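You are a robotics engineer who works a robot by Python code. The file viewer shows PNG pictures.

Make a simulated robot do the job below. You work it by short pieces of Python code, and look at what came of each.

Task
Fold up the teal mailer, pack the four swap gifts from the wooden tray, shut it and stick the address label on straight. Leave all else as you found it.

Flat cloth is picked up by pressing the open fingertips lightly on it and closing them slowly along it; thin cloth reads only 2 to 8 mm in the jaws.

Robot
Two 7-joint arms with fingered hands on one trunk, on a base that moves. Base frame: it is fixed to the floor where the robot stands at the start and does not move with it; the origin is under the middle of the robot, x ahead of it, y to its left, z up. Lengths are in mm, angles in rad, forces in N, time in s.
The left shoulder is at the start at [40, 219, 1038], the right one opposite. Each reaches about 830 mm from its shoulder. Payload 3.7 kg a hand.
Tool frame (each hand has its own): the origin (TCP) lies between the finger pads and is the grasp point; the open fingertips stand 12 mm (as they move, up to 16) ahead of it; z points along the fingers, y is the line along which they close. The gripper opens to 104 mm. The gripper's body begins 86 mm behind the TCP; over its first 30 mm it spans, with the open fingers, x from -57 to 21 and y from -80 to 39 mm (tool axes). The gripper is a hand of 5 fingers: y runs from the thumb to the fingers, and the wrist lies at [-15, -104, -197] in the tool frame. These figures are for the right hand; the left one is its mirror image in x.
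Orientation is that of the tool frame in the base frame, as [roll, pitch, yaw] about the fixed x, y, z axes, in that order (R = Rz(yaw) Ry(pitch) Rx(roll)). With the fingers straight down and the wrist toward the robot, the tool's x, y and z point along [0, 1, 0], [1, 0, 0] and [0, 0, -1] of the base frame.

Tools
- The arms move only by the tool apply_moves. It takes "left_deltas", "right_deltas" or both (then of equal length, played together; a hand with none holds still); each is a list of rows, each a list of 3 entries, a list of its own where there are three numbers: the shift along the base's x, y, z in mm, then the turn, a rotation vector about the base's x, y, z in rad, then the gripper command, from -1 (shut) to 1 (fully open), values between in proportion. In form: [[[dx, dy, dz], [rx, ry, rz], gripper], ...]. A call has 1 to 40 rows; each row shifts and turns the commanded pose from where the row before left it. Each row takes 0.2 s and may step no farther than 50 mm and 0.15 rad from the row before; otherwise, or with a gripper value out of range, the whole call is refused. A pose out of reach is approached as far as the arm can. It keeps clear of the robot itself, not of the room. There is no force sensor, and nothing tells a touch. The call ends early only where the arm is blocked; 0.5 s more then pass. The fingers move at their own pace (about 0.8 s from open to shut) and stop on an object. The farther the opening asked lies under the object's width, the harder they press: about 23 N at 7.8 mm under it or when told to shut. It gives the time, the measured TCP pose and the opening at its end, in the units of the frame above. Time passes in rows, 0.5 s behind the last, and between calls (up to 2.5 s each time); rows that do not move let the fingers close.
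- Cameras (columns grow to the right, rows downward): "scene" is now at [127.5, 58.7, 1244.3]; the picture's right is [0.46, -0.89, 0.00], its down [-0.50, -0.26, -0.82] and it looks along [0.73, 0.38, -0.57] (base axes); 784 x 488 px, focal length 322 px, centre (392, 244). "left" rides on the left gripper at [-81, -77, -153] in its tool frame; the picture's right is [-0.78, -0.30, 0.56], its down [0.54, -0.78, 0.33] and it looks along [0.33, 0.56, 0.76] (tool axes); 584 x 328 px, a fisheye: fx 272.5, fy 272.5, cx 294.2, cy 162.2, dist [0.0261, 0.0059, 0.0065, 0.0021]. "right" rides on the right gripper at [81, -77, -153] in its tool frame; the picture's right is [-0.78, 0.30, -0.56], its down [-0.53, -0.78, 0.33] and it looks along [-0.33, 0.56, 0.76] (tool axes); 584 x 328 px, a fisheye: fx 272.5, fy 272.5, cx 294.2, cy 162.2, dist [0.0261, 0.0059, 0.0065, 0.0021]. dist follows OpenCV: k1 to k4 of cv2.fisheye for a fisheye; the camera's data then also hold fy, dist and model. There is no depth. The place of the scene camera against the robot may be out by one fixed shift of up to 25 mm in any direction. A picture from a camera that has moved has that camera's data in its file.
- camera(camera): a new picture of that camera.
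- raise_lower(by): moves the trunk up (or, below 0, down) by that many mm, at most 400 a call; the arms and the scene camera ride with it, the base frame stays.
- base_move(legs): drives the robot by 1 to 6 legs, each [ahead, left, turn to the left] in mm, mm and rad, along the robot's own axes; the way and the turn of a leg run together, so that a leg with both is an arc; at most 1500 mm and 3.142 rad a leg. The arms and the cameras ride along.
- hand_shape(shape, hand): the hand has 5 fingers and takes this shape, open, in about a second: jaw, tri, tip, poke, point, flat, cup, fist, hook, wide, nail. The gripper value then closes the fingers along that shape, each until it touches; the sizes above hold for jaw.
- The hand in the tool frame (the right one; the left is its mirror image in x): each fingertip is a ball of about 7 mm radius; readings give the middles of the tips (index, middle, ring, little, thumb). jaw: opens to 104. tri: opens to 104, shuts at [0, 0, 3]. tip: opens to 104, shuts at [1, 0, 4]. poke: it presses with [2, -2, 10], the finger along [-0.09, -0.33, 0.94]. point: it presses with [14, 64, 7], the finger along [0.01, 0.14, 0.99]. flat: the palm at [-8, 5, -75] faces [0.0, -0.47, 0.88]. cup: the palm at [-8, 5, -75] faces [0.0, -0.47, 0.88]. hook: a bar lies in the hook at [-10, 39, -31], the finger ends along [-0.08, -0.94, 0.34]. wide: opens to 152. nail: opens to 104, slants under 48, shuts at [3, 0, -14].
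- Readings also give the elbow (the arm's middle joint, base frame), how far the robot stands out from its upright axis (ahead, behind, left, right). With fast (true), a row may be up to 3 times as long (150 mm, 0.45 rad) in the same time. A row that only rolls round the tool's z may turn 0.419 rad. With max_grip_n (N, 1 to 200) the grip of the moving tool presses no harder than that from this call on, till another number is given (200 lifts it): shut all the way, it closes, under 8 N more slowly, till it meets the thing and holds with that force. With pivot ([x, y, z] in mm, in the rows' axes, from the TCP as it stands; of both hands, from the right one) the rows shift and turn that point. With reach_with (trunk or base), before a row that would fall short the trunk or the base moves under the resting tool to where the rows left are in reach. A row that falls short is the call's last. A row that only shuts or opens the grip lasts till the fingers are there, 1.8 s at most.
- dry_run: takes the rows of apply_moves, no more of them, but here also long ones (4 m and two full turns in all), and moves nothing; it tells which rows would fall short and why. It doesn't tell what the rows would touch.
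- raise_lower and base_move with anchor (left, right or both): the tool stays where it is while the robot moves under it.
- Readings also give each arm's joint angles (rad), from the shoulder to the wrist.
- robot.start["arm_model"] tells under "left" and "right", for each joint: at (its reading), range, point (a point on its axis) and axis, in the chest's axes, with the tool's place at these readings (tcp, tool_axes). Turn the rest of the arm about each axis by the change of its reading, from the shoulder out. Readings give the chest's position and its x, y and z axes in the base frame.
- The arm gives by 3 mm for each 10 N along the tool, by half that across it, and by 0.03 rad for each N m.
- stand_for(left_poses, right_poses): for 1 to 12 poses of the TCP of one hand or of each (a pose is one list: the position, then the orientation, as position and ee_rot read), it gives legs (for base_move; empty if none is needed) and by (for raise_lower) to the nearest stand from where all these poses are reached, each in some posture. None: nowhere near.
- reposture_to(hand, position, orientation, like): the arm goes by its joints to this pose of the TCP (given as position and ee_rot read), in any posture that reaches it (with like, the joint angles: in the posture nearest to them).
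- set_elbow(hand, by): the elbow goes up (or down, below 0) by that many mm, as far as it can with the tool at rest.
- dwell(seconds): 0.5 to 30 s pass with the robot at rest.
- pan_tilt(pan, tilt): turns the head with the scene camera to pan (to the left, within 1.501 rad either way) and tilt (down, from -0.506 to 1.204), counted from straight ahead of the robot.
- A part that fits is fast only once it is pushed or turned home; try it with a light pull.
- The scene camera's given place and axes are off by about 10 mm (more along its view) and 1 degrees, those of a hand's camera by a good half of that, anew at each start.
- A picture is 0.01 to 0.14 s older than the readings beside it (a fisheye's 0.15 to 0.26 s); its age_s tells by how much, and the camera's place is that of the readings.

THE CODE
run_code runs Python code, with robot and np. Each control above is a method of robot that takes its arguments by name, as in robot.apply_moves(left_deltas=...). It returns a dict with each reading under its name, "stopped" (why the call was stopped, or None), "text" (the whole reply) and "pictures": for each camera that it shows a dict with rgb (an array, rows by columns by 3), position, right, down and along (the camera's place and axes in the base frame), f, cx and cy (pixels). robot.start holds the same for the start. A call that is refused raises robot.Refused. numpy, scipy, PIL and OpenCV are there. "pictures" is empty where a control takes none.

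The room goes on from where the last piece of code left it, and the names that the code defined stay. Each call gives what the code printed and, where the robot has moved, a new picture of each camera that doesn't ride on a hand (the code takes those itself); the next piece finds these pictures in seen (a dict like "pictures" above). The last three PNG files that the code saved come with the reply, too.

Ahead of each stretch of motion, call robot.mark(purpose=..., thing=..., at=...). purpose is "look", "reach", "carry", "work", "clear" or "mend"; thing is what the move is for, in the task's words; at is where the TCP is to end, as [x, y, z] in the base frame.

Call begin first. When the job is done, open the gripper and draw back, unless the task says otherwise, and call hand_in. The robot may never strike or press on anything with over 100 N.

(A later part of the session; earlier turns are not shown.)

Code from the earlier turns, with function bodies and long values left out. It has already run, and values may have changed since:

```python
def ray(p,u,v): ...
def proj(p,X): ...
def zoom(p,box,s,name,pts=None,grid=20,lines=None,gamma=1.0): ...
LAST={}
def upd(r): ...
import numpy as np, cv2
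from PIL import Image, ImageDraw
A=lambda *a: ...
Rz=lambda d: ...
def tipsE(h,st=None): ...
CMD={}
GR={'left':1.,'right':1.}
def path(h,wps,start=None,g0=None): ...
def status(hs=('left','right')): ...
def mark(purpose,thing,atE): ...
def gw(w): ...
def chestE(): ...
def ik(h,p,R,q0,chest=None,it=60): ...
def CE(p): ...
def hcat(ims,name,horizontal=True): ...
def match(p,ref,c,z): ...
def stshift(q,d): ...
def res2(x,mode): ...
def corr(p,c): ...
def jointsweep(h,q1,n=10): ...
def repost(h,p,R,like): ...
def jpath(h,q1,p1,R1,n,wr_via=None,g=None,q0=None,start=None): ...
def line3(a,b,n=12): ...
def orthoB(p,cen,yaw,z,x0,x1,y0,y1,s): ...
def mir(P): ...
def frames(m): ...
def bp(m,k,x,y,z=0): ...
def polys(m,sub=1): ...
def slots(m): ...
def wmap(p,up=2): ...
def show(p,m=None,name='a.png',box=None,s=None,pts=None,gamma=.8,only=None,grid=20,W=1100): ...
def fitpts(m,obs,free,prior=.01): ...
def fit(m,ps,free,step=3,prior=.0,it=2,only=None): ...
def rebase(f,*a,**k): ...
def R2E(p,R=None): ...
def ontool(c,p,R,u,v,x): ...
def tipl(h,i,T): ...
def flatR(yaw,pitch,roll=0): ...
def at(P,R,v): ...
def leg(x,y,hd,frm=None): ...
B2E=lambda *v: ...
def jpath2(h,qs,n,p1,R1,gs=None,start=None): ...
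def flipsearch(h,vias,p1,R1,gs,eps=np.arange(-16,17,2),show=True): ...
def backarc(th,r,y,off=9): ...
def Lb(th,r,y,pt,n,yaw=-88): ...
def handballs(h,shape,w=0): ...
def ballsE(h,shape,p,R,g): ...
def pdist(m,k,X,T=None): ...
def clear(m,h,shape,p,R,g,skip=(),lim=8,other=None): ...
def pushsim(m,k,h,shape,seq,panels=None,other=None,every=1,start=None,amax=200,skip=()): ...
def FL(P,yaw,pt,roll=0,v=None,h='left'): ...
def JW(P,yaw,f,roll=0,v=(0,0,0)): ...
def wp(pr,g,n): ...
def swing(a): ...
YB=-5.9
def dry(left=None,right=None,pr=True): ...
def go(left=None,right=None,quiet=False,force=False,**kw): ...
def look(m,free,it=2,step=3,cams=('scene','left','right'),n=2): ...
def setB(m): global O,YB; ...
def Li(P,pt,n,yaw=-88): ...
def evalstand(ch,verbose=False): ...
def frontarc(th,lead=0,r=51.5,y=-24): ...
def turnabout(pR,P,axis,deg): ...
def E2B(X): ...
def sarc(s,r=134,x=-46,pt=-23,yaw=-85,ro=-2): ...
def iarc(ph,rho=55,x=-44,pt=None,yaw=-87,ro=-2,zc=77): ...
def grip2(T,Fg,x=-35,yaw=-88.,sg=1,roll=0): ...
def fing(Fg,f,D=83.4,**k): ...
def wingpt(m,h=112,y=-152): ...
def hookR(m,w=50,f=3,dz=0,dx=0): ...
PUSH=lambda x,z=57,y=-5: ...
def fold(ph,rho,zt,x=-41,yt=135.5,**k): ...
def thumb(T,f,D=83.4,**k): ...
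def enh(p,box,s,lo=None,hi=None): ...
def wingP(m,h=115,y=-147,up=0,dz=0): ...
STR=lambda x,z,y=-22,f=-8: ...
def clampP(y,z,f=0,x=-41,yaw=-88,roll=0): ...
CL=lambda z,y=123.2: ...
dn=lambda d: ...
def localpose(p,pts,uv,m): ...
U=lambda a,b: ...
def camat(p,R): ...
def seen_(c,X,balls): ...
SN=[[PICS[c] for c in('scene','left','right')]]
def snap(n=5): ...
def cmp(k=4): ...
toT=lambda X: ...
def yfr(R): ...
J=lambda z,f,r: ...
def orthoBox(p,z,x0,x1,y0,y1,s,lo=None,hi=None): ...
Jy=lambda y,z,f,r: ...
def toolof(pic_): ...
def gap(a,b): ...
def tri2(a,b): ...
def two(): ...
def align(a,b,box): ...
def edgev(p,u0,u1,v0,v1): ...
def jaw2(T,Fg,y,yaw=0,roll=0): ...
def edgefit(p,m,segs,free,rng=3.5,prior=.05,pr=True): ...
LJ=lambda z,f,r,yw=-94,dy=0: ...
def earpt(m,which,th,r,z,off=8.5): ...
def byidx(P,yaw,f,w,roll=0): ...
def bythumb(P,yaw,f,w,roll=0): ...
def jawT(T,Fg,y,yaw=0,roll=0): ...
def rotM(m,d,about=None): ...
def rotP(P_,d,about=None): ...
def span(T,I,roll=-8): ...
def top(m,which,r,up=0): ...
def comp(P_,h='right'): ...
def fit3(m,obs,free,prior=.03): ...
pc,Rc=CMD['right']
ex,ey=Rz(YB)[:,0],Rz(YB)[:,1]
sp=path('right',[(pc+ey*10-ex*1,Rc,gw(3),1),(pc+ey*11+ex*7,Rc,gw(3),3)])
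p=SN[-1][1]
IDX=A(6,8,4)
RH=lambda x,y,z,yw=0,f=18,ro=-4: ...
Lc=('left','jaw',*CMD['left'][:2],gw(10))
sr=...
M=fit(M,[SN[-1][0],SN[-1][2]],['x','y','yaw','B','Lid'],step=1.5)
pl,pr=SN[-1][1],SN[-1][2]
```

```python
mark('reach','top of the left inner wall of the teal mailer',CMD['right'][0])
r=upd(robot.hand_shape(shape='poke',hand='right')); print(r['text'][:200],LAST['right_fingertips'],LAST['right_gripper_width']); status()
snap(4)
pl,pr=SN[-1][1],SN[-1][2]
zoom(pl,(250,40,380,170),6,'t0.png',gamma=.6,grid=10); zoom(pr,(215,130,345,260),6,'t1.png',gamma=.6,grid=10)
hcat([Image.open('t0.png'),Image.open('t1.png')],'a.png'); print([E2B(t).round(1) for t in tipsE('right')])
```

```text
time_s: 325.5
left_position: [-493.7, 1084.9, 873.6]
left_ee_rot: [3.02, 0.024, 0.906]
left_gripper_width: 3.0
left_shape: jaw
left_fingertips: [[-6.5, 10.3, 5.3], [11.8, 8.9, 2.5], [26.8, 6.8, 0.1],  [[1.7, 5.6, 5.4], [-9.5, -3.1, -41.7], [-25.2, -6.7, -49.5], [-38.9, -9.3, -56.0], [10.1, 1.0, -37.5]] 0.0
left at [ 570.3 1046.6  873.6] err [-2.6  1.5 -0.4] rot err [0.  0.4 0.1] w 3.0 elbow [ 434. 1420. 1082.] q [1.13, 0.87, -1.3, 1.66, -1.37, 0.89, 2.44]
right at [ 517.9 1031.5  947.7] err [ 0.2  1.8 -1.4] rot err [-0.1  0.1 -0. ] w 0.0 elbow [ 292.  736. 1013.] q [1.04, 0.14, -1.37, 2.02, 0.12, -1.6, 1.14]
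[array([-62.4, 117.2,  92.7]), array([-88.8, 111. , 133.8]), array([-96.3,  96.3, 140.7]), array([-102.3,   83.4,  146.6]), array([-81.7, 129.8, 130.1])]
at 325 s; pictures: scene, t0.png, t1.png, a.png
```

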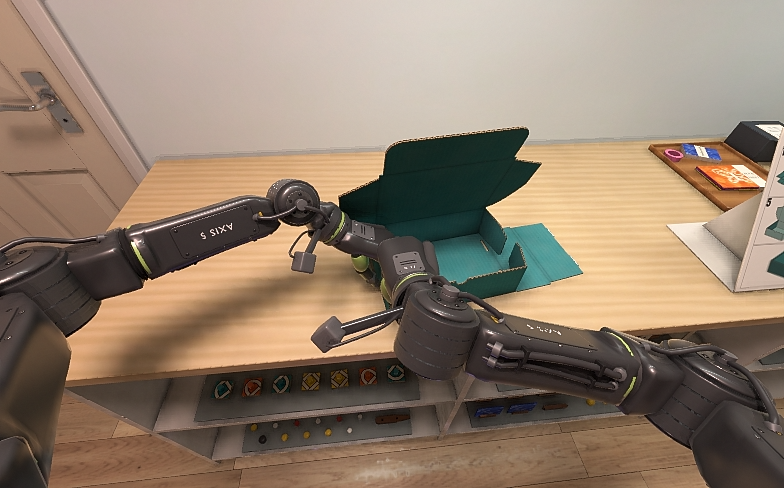

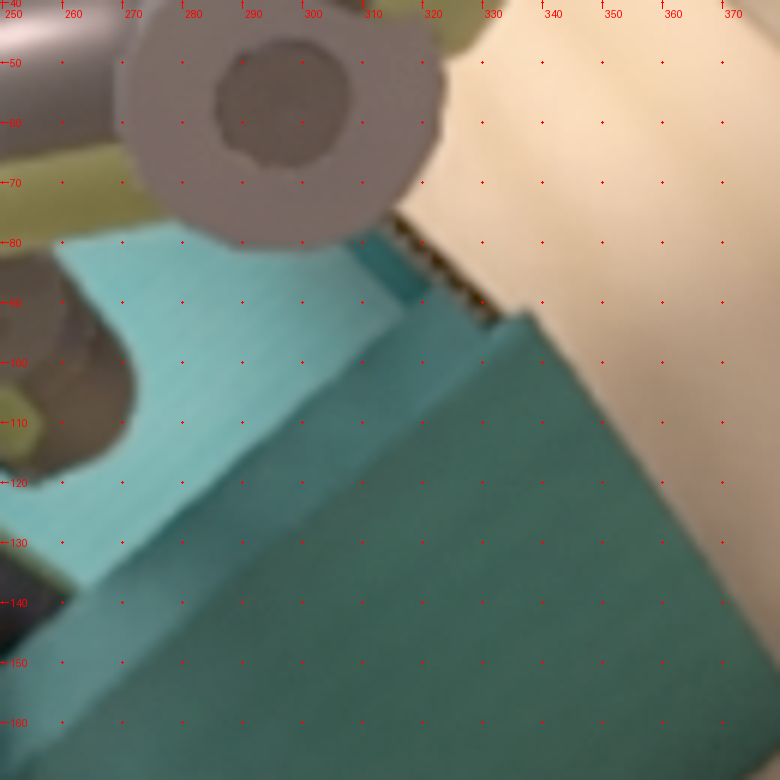

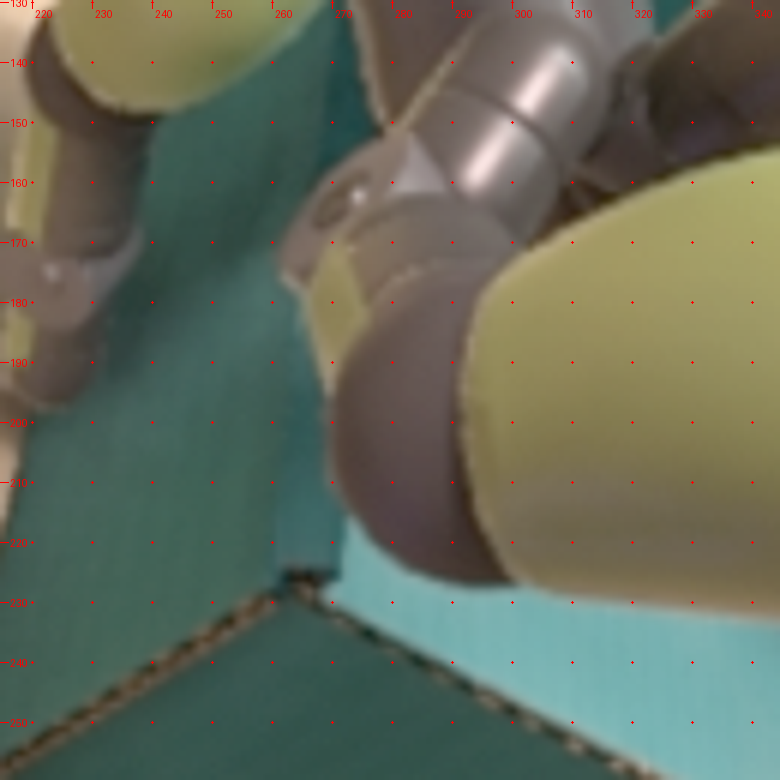

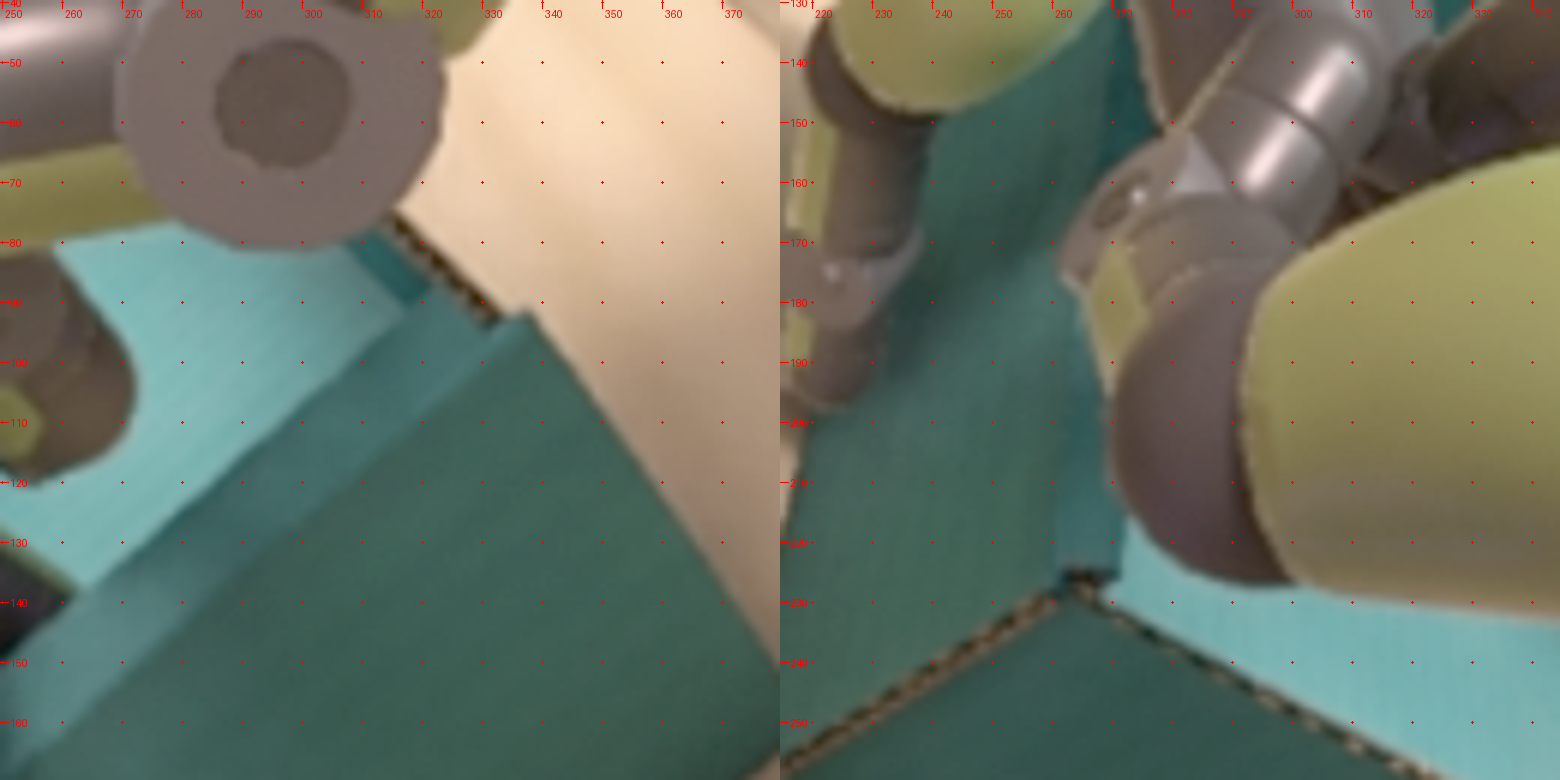

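```python
GR['right']=1.
print('I end',tri2((322.3,87.3),(271,224.3)),'P end',tri2((331.5,94.5),(262,224.5)),'S top',tri2((337.5,92),(258,228.5)))
M=fit(M,[SN[-1][0],SN[-1][2]],['x','y','yaw','B','Lid'],step=1.5); setB(M)
print('I end',tri2((322.3,87.3),(271,224.3)),'P end',tri2((331.5,94.5),(262,224.5)),'S top',tri2((337.5,92),(258,228.5)))
T=tipsE('right')[0]; print('tip kin',E2B(T),'proj left',proj(CE(pl),T))
c=CE(pl); r=ray(c,257,105); r=r[1] if isinstance(r,tuple) else r
X=c['position']+r*((T-c['position'])@r)/(r@r); print('tip by left ray',E2B(X))
zoom(pl,(200,40,380,170),6,'a.png',gamma=.6,grid=10,pts=proj(c,A([T])))
```

```text
I end (array([-79.6, 120.3,  78.9]), [array([-2.1, -1.2]), array([-1.7,  0.6])]) P end (array([-80.6, 125.3,  75.5]), [array([-2.1, -1.3]), array([-1.7,  0.5])]) S top (array([-83.8, 126.6,  74.5]), [array([-0.9, -0.5]), array([-0.7,  0.2])])
{'x': 602.7, 'y': 926.4, 'yaw': 9.1, 'B': 88.0, 'Lid': 21.7}
I end (array([-77. , 121.2,  78.9]), [array([-2.1, -1.2]), array([-1.7,  0.6])]) P end (array([-77.9, 126.1,  75.5]), [array([-2.1, -1.3]), array([-1.7,  0.5])]) S top (array([-81.2, 127.5,  74.5]), [array([-0.9, -0.5]), array([-0.7,  0.2])])
tip kin [-59.8 118.   92.7] proj left [276.   89.7]
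tip by left ray [-48.2 119.1  94.4]
at 325 s; pictures: a.png
```

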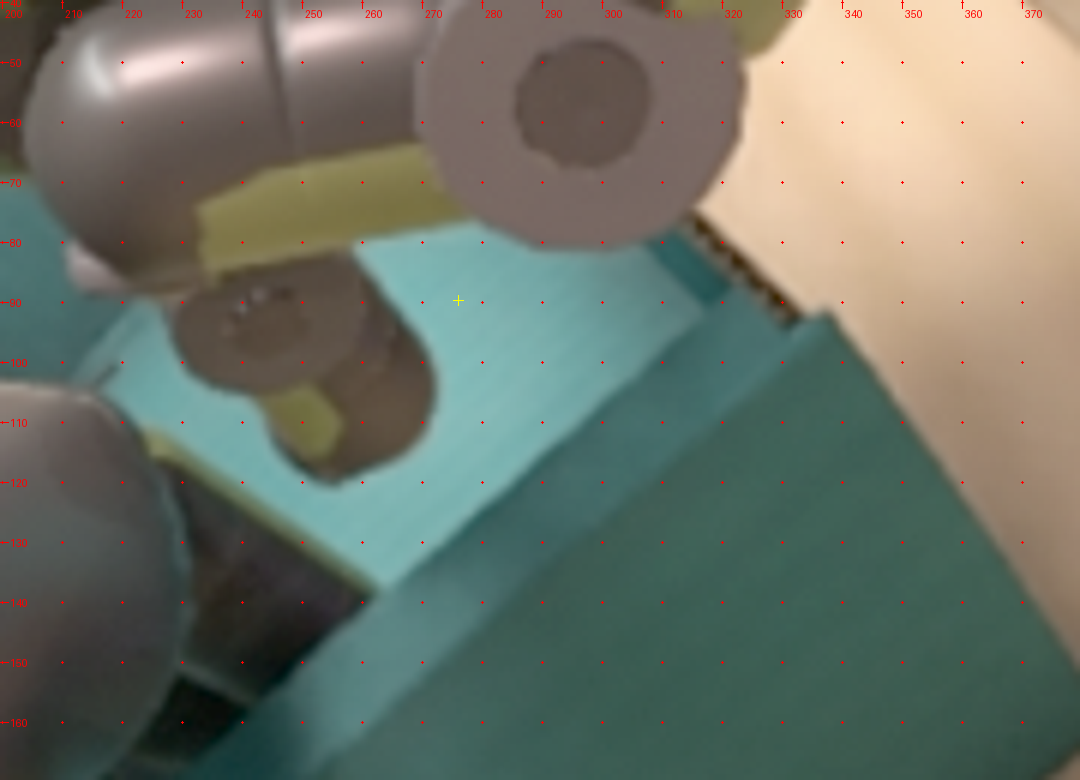

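```python
r=robot.camera(camera='left'); print([k for k in r]); print(r.get('time_s'),r.get('right_fingertips'),r.get('right_gripper_width'),r.get('right_position'))
upd(r) if 'right_fingertips' in r else None
snap(2); pl,pr=SN[-1][1],SN[-1][2]; T=tipsE('right')[0]
zoom(pl,(180,0,380,170),5,'a.png',gamma=.6,grid=10,pts=proj(CE(pl),tipsE('right')))
Image.fromarray((255*(pr['rgb']/255)**.7).astype(np.uint8)).resize((1168,656),Image.LANCZOS).save('b.png')
print(E2B(T))
```

```text
['stopped', 'text', 'taken', 'pictures']
None None None None
[-59.8 118.   92.7]
at 325 s; pictures: a.png, b.png
```

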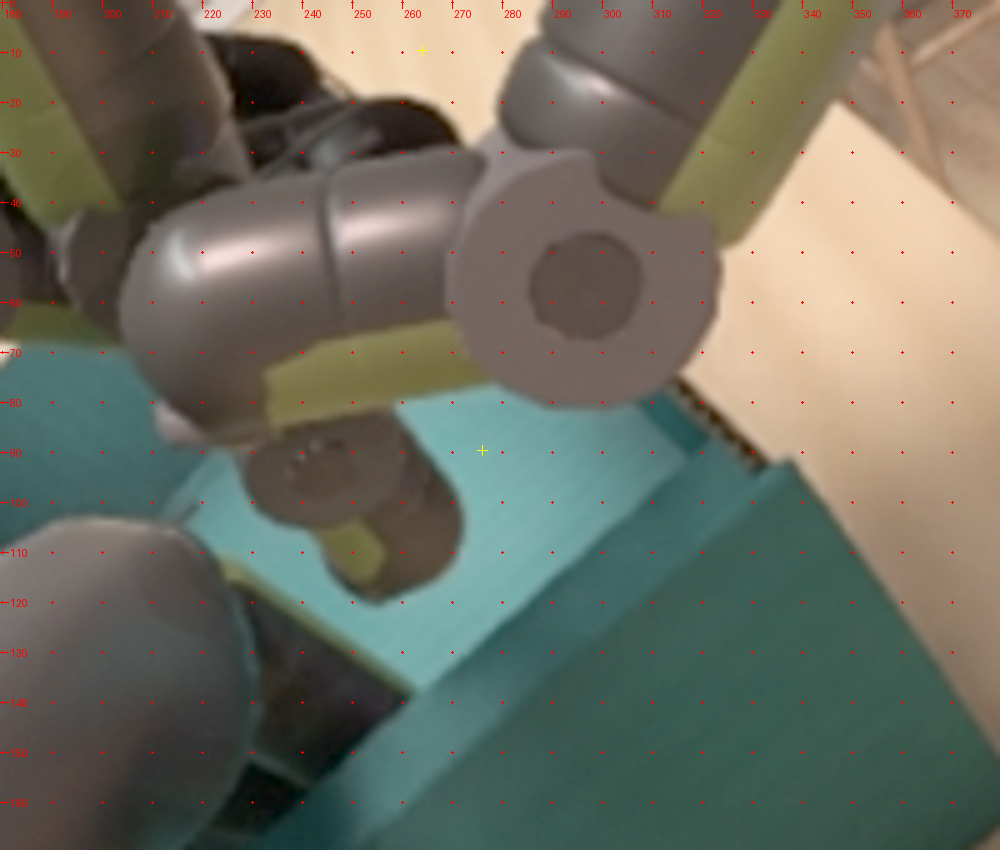

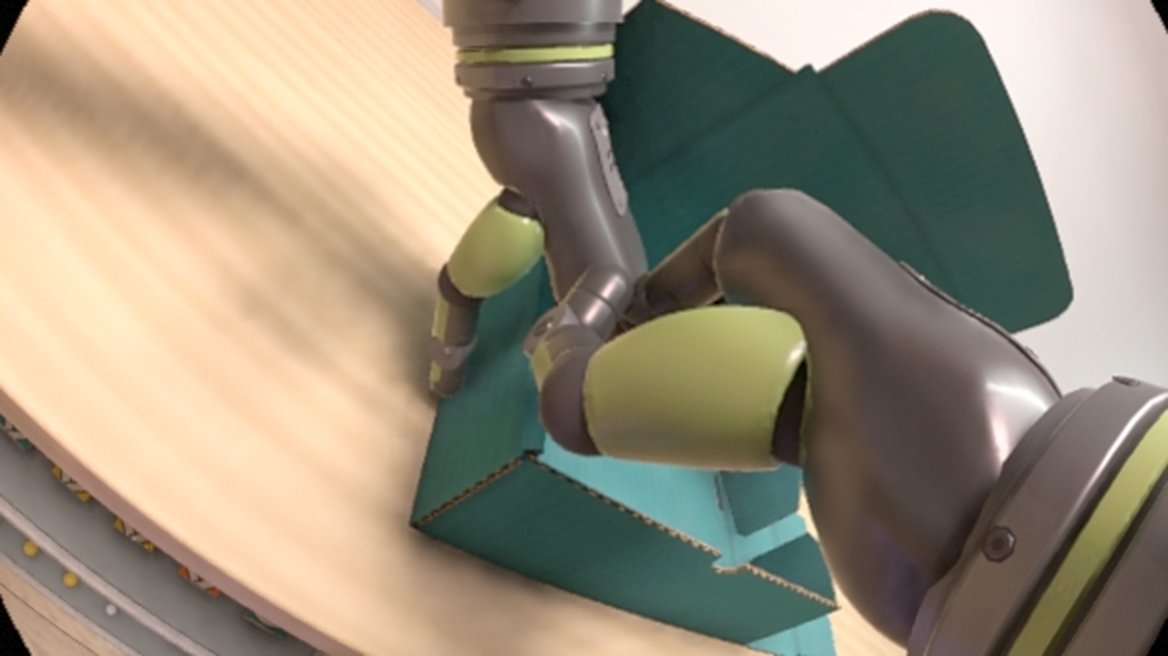

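```python
r=upd(robot.dwell(seconds=.5)); print(LAST['right_fingertips'],LAST['right_gripper_width'],LAST['right_shape']); status()
print([E2B(t).round(1) for t in tipsE('right')]); print([E2B(t).round(1) for t in tipsE('left')])
snap(2); pl=SN[-1][1]; zoom(pl,(150,0,380,170),5,'a.png',gamma=.6,grid=10,pts=proj(CE(pl),tipsE('right')))
```

```text
[[1.7, 0.9, 3.9], [-8.6, -3.9, -47.0], [-25.5, -7.1, -54.6], [-37.2, -8.2, -61.2], [6.9, -2.6, -40.9]] 0.0 poke
left at [ 570.6 1046.8  873.3] err [-2.4  1.6 -0.7] rot err [-0.   0.3 -0. ] w 3.0 elbow [ 434. 1420. 1082.] q [1.12, 0.87, -1.3, 1.66, -1.38, 0.89, 2.44]
right at [ 518.  1031.6  947.7] err [ 0.3  1.9 -1.4] rot err [ 0.   0.1 -0. ] w 0.0 elbow [ 292.  736. 1013.] q [1.04, 0.14, -1.37, 2.02, 0.12, -1.6, 1.14]
[array([-64.6, 118.5,  92.3]), array([-88.6, 113.3, 138.3]), array([-95.9,  97.4, 145.2]), array([-100.4,   86.4,  151.7]), array([-83.8, 128. , 132.1])]
[array([-21.1, 114.5,  17.4]), array([ -2.7, 112.9,  19.6]), array([ 12.5, 112.5,  21.4]), array([ 28.3, 111.8,  33.9]), array([-10.8, 131.6,  16.9])]
at 326 s; pictures: scene, a.png
```

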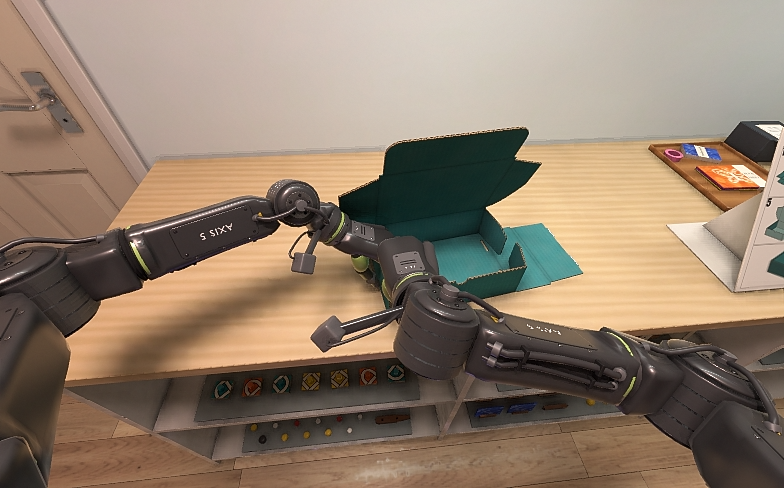

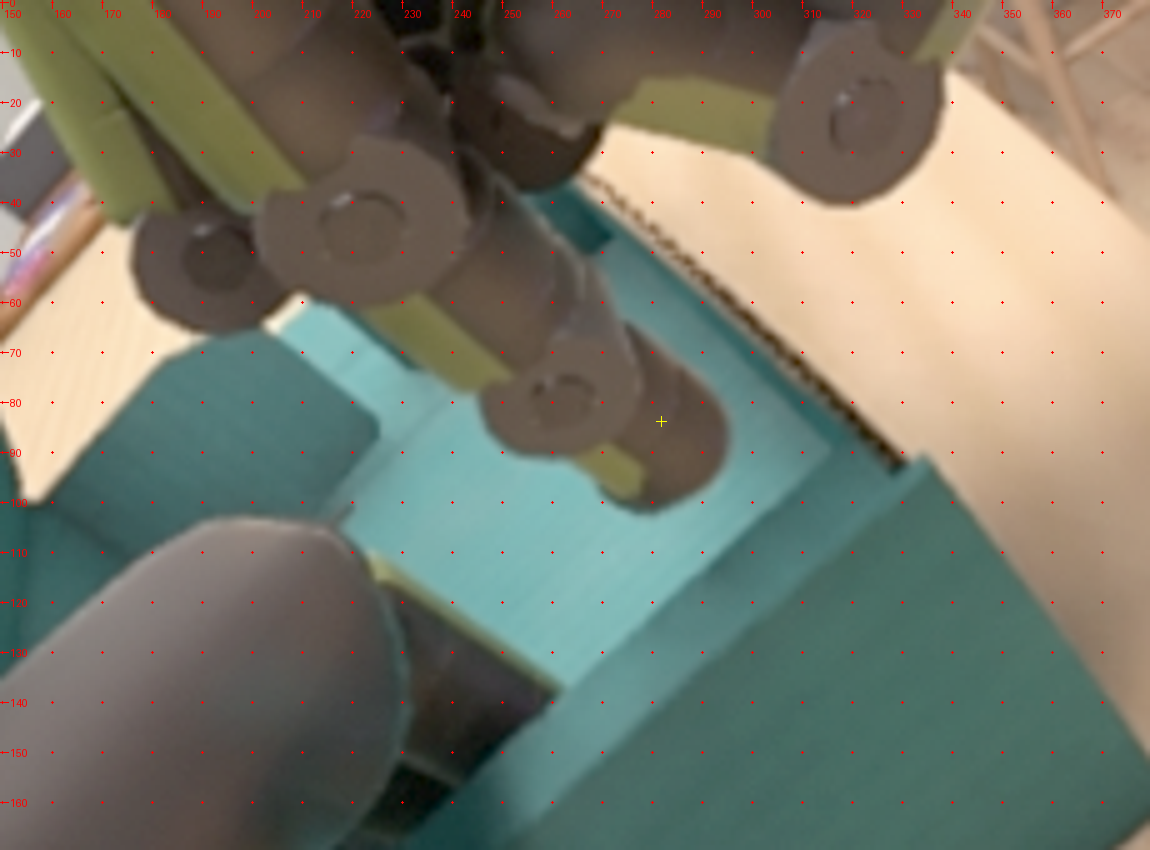

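```python
pc,Rc=CMD['right']; ex,ey=Rz(YB)[:,0],Rz(YB)[:,1]; ez=A(0,0,1)
sr=path('right',[(pc+ey*1-ez*6,Rc,1,1),(pc+ey*0.3-ez*19.5,Rc,1,3)])
mark('work','left inner wall of the teal mailer: press its top down',sr[-1][0])
go(right=sr,force=True); status(['left'])
snap(6); pl,pr=SN[-1][1],SN[-1][2]
zoom(pl,(250,50,380,180),6,'t0.png',gamma=.6,grid=10); zoom(pr,(195,140,325,270),6,'t1.png',gamma=.6,grid=10)
hcat([Image.open('t0.png'),Image.open('t1.png')],'a.png'); print(E2B(tipsE('right')[0]),LAST['right_fingertips'][0])
```

```text
right at [ 517.6 1032.6  940.3] err [-0.1  2.6 10.7] rot err [ 0.4 -0.8 -0. ] w 0.0 elbow [ 286.  734. 1008.] q [1.02, 0.15, -1.4, 2.01, 0.08, -1.56, 1.17]
left at [ 570.  1048.   873.6] err [-2.9  2.9 -0.4] rot err [-0.   0.2  0.1] w 3.1 elbow [ 431. 1418. 1079.] q [1.12, 0.87, -1.3, 1.65, -1.37, 0.88, 2.43]
[-66.2 119.9  85.6] [1.8, -0.2, 2.7]
at 327 s; pictures: scene, t0.png, t1.png, a.png
```

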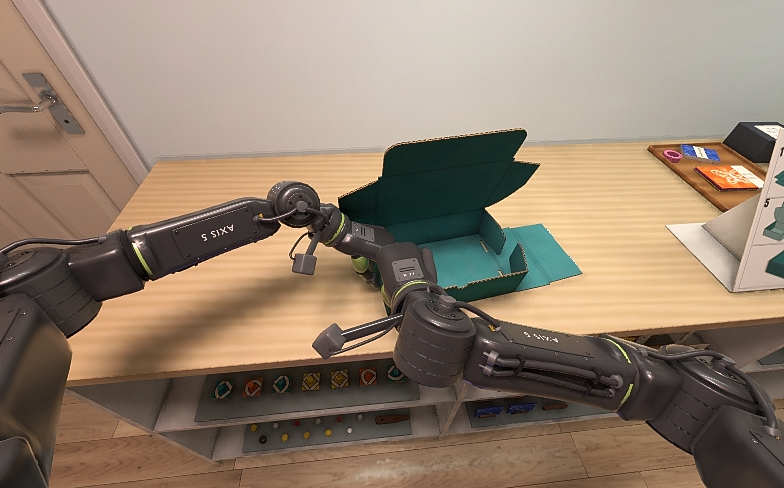

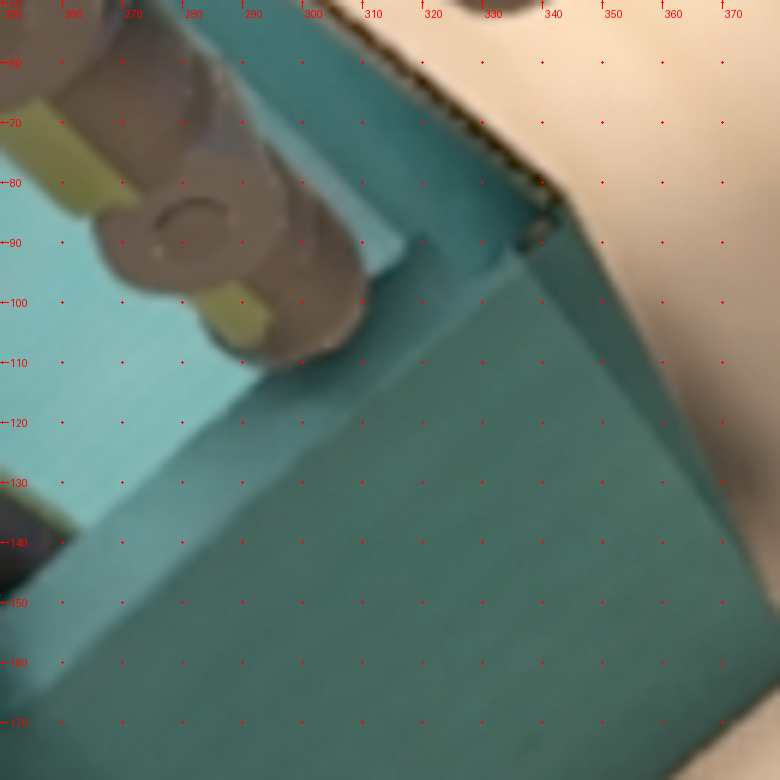

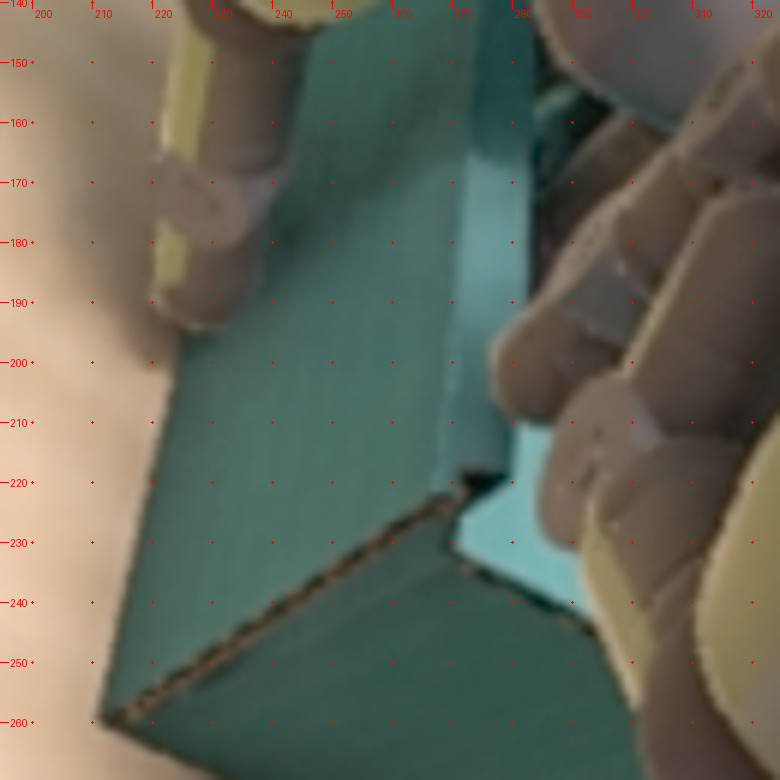

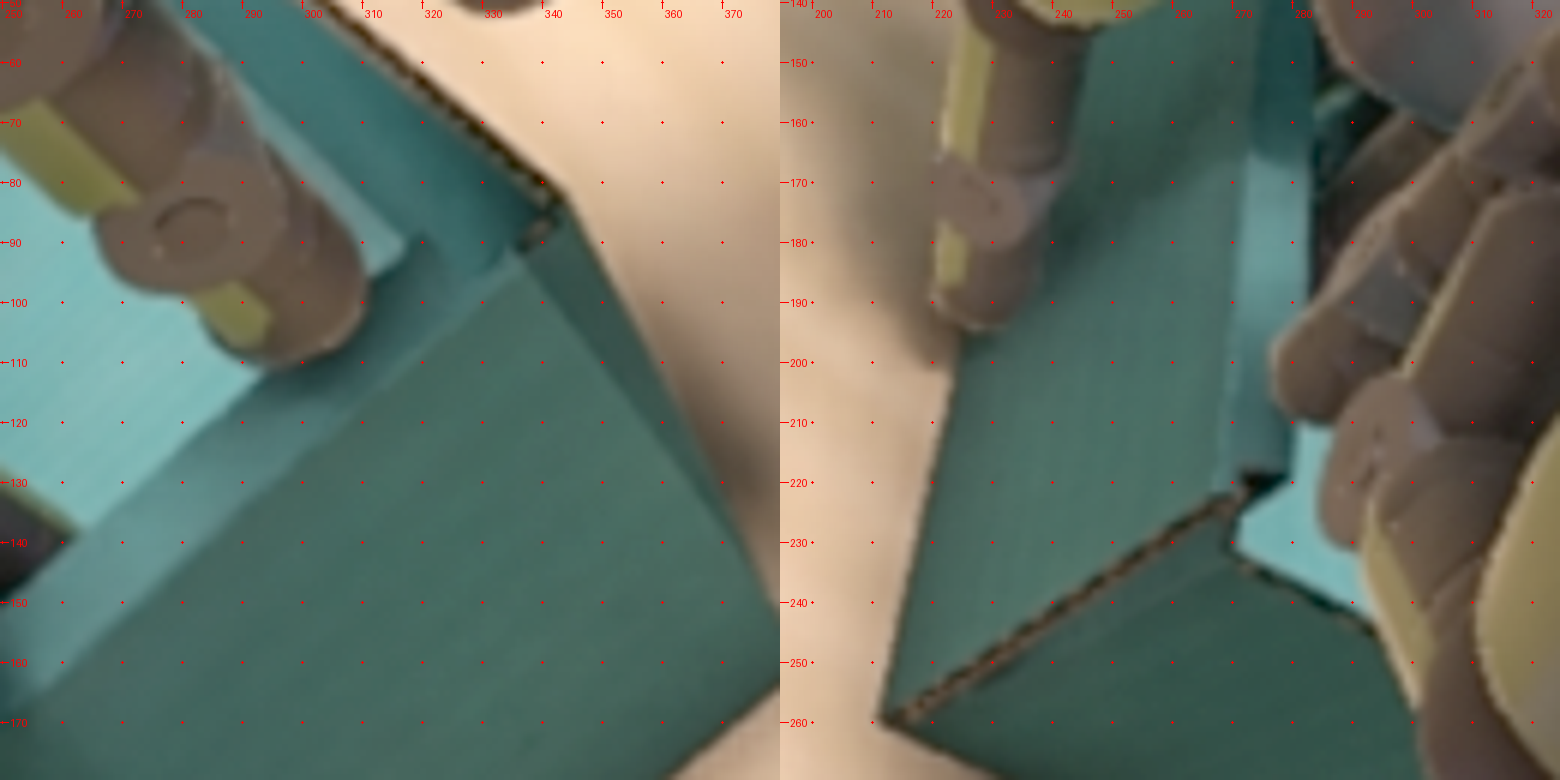

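```python
zoom(pl,(300,70,360,120),14,'t0.png',gamma=.55,grid=5); zoom(pr,(250,195,300,245),14,'t1.png',gamma=.55,grid=5)
pl0,pr0=SN[-2][1],SN[-2][2]
zoom(pl0,(300,70,360,120),14,'t2.png',gamma=.55,grid=5); zoom(pr0,(240,200,290,250),14,'t3.png',gamma=.55,grid=5)
hcat([Image.open('t0.png'),Image.open('t1.png')],'a.png'); hcat([Image.open('t2.png'),Image.open('t3.png')],'b.png')
M=fit(dict(M,F=85.5),[SN[-1][0],SN[-1][2]],['x','y','yaw','B','Lid'],step=1.5); setB(M)
show(SN[-1][0],M,'c.png')
```

```text
{'x': 604.2, 'y': 927.7, 'yaw': 8.8, 'B': 87.3, 'Lid': 22.7}
c.png box (316, 109, 602, 338) s 3.8
at 327 s; pictures: a.png, b.png, c.png
```

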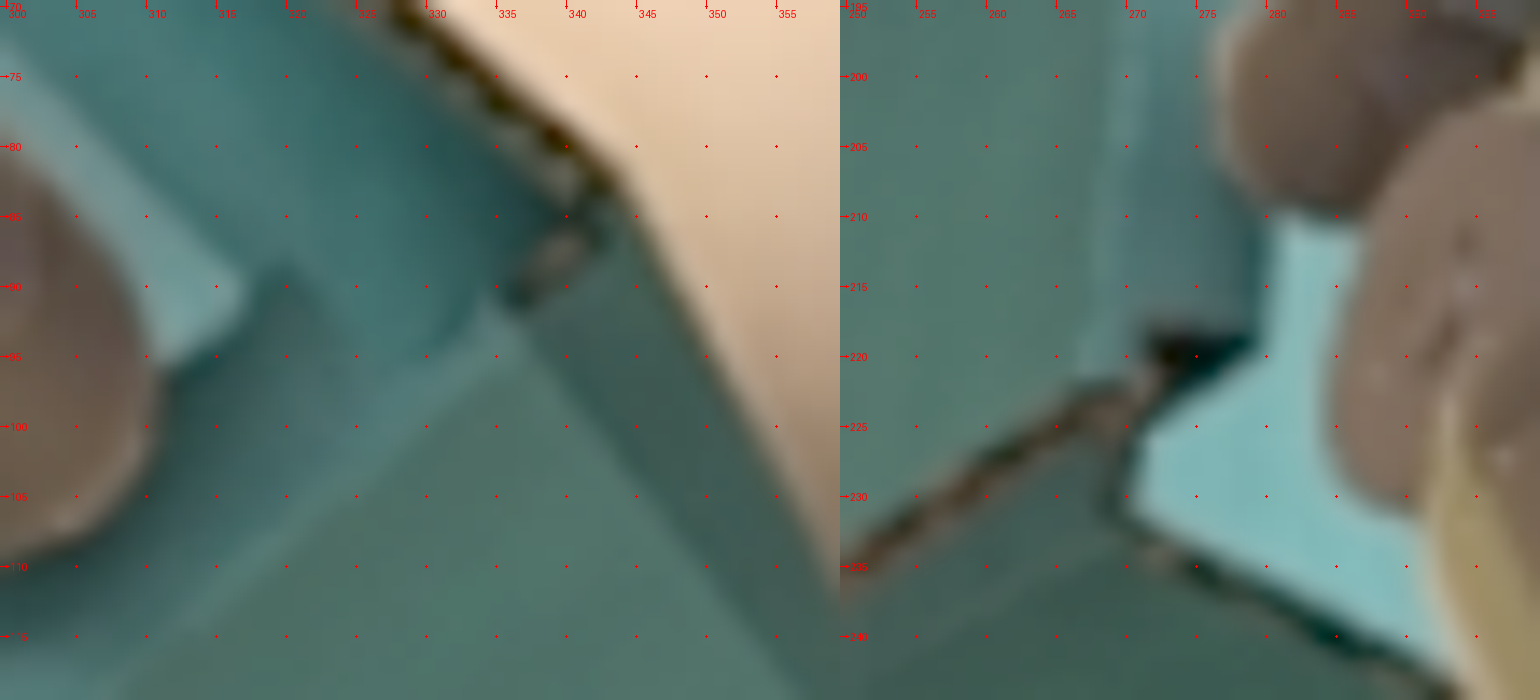

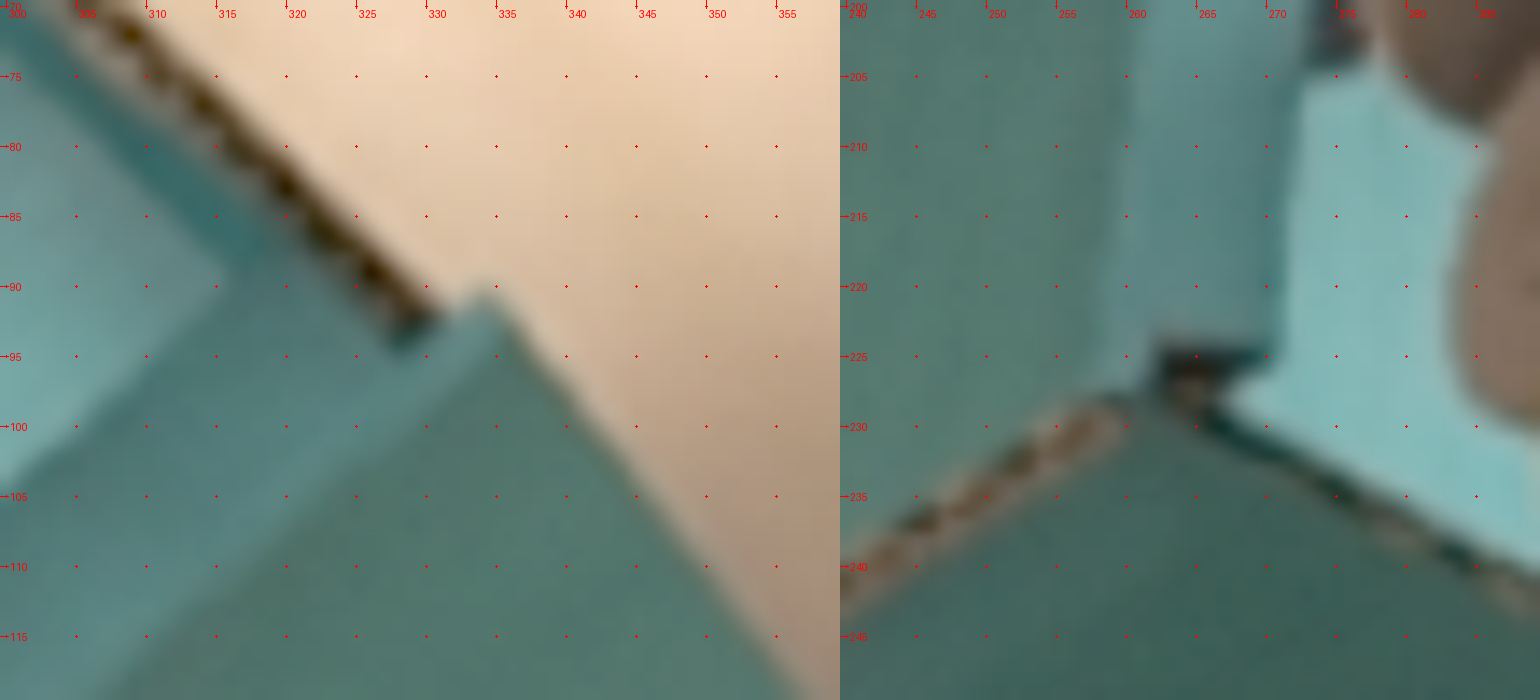

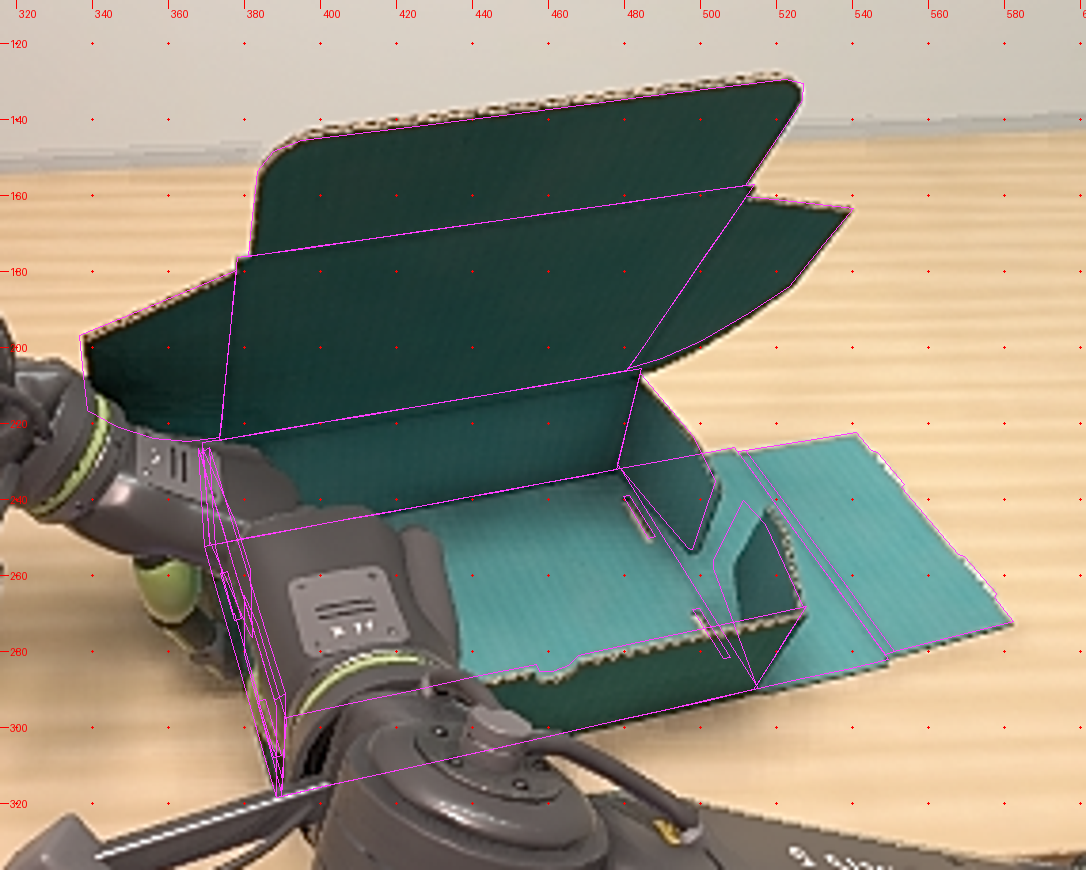

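```python
pc,Rc=CMD['right']; Lc=('left','jaw',*CMD['left'][:2],gw(10))
P1=JW((-128,114,112),-2,20,-4)
print(clear(M,'right','jaw',*P1,1,other=Lc,lim=15),gap(Lc,('right','jaw',*P1,1)), ik('right',*P1,LAST['right_joint angles'])[0].round(2))
for T,I in(((-103,114,88),(-66,120,98)),((-100,114,77),(-64,120,86)),((-90,114,75),(-64,120,83))):
    P_=span(T,I,-5); print(yfr(P_[1]),round((P_[2]+1)*52),clear(M,'right','jaw',*P_,other=Lc))
```

```text
[] (36, 'palm', 'index') [ 1.   0.2 -1.4  2.2  0.2 -1.8  1.1]
[ 0.2 17.4 -5. ] 23 ['HANDS index-palm 24']
[ 0.2 16.4 -5. ] 22 ['F-thumb 4', 'eFl-index 6', 'Sl-index 5', 'Pl-index -1', 'Il-index -0', 'HANDS index-palm 19']
[ 0.2 20.3 -5. ] 12 ['F-thumb -6', 'eFl-thumb 3', 'Sl-index 3', 'Pl-index -4', 'Il-index -3', 'HANDS index-palm 18']
at 327 s; pictures: none, as the robot has not moved
```

```python
mark('mend','left inner wall of the teal mailer: regrip to hold the front wall too',P1[0])
go(right=path('right',[(pc+ez*24,Rc,1,2),(*P1,1,3)]),quiet=True)
upd(robot.hand_shape(shape='jaw',hand='right')); GR['right']=1.
H_=comp(span((-104,114,88),(-66,120,97),-5))
mark('reach','top of the left inner wall and the front wall of the teal mailer',H_[0])
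go(right=path('right',[(P1[0]*.8+H_[0]*.2,H_[1],gw(40),2),(*H_,3)]))
status(['left']); snap(4); pl,pr=SN[-1][1],SN[-1][2]
M=fit(M,[SN[-1][0],SN[-1][2]],['x','y','yaw','B','Lid'],step=1.5); setB(M)
zoom(pl,(250,30,400,180),5.2,'t0.png',gamma=.6,grid=10,pts=proj(CE(pl),tipsE('right'))); zoom(pr,(185,130,335,280),5.2,'t1.png',gamma=.6,grid=10,pts=proj(CE(pr),tipsE('right')))
hcat([Image.open('t0.png'),Image.open('t1.png')],'a.png'); print([E2B(t).round(1) for t in tipsE('right')])
```

```text
right at [ 500.  1029.   948.1] err [ 1.   2.1 -0.1] rot err [-0.  -0.1 -0. ] w 23.3 elbow [ 292.  735. 1013.] q [1.05, 0.14, -1.33, 2.04, 0.25, -1.64, 1.07]
left at [ 571.  1046.6  874.4] err [-2.   1.4  0.4] rot err [-0.   0.2  0.1] w 3.1 elbow [ 434. 1420. 1081.] q [1.12, 0.87, -1.3, 1.66, -1.38, 0.88, 2.44]
{'x': 601.9, 'y': 925.9, 'yaw': 9.4, 'B': 89.0, 'Lid': 20.2}
[array([-64.4, 123.7,  97.3]), array([-64.5, 106.9,  98.7]), array([-65.1,  91.2, 102.9]), array([-66.8,  76.4, 118. ]), array([-103.2,  118. ,   87.9])]
at 331 s; pictures: scene, t0.png, t1.png, a.png
```

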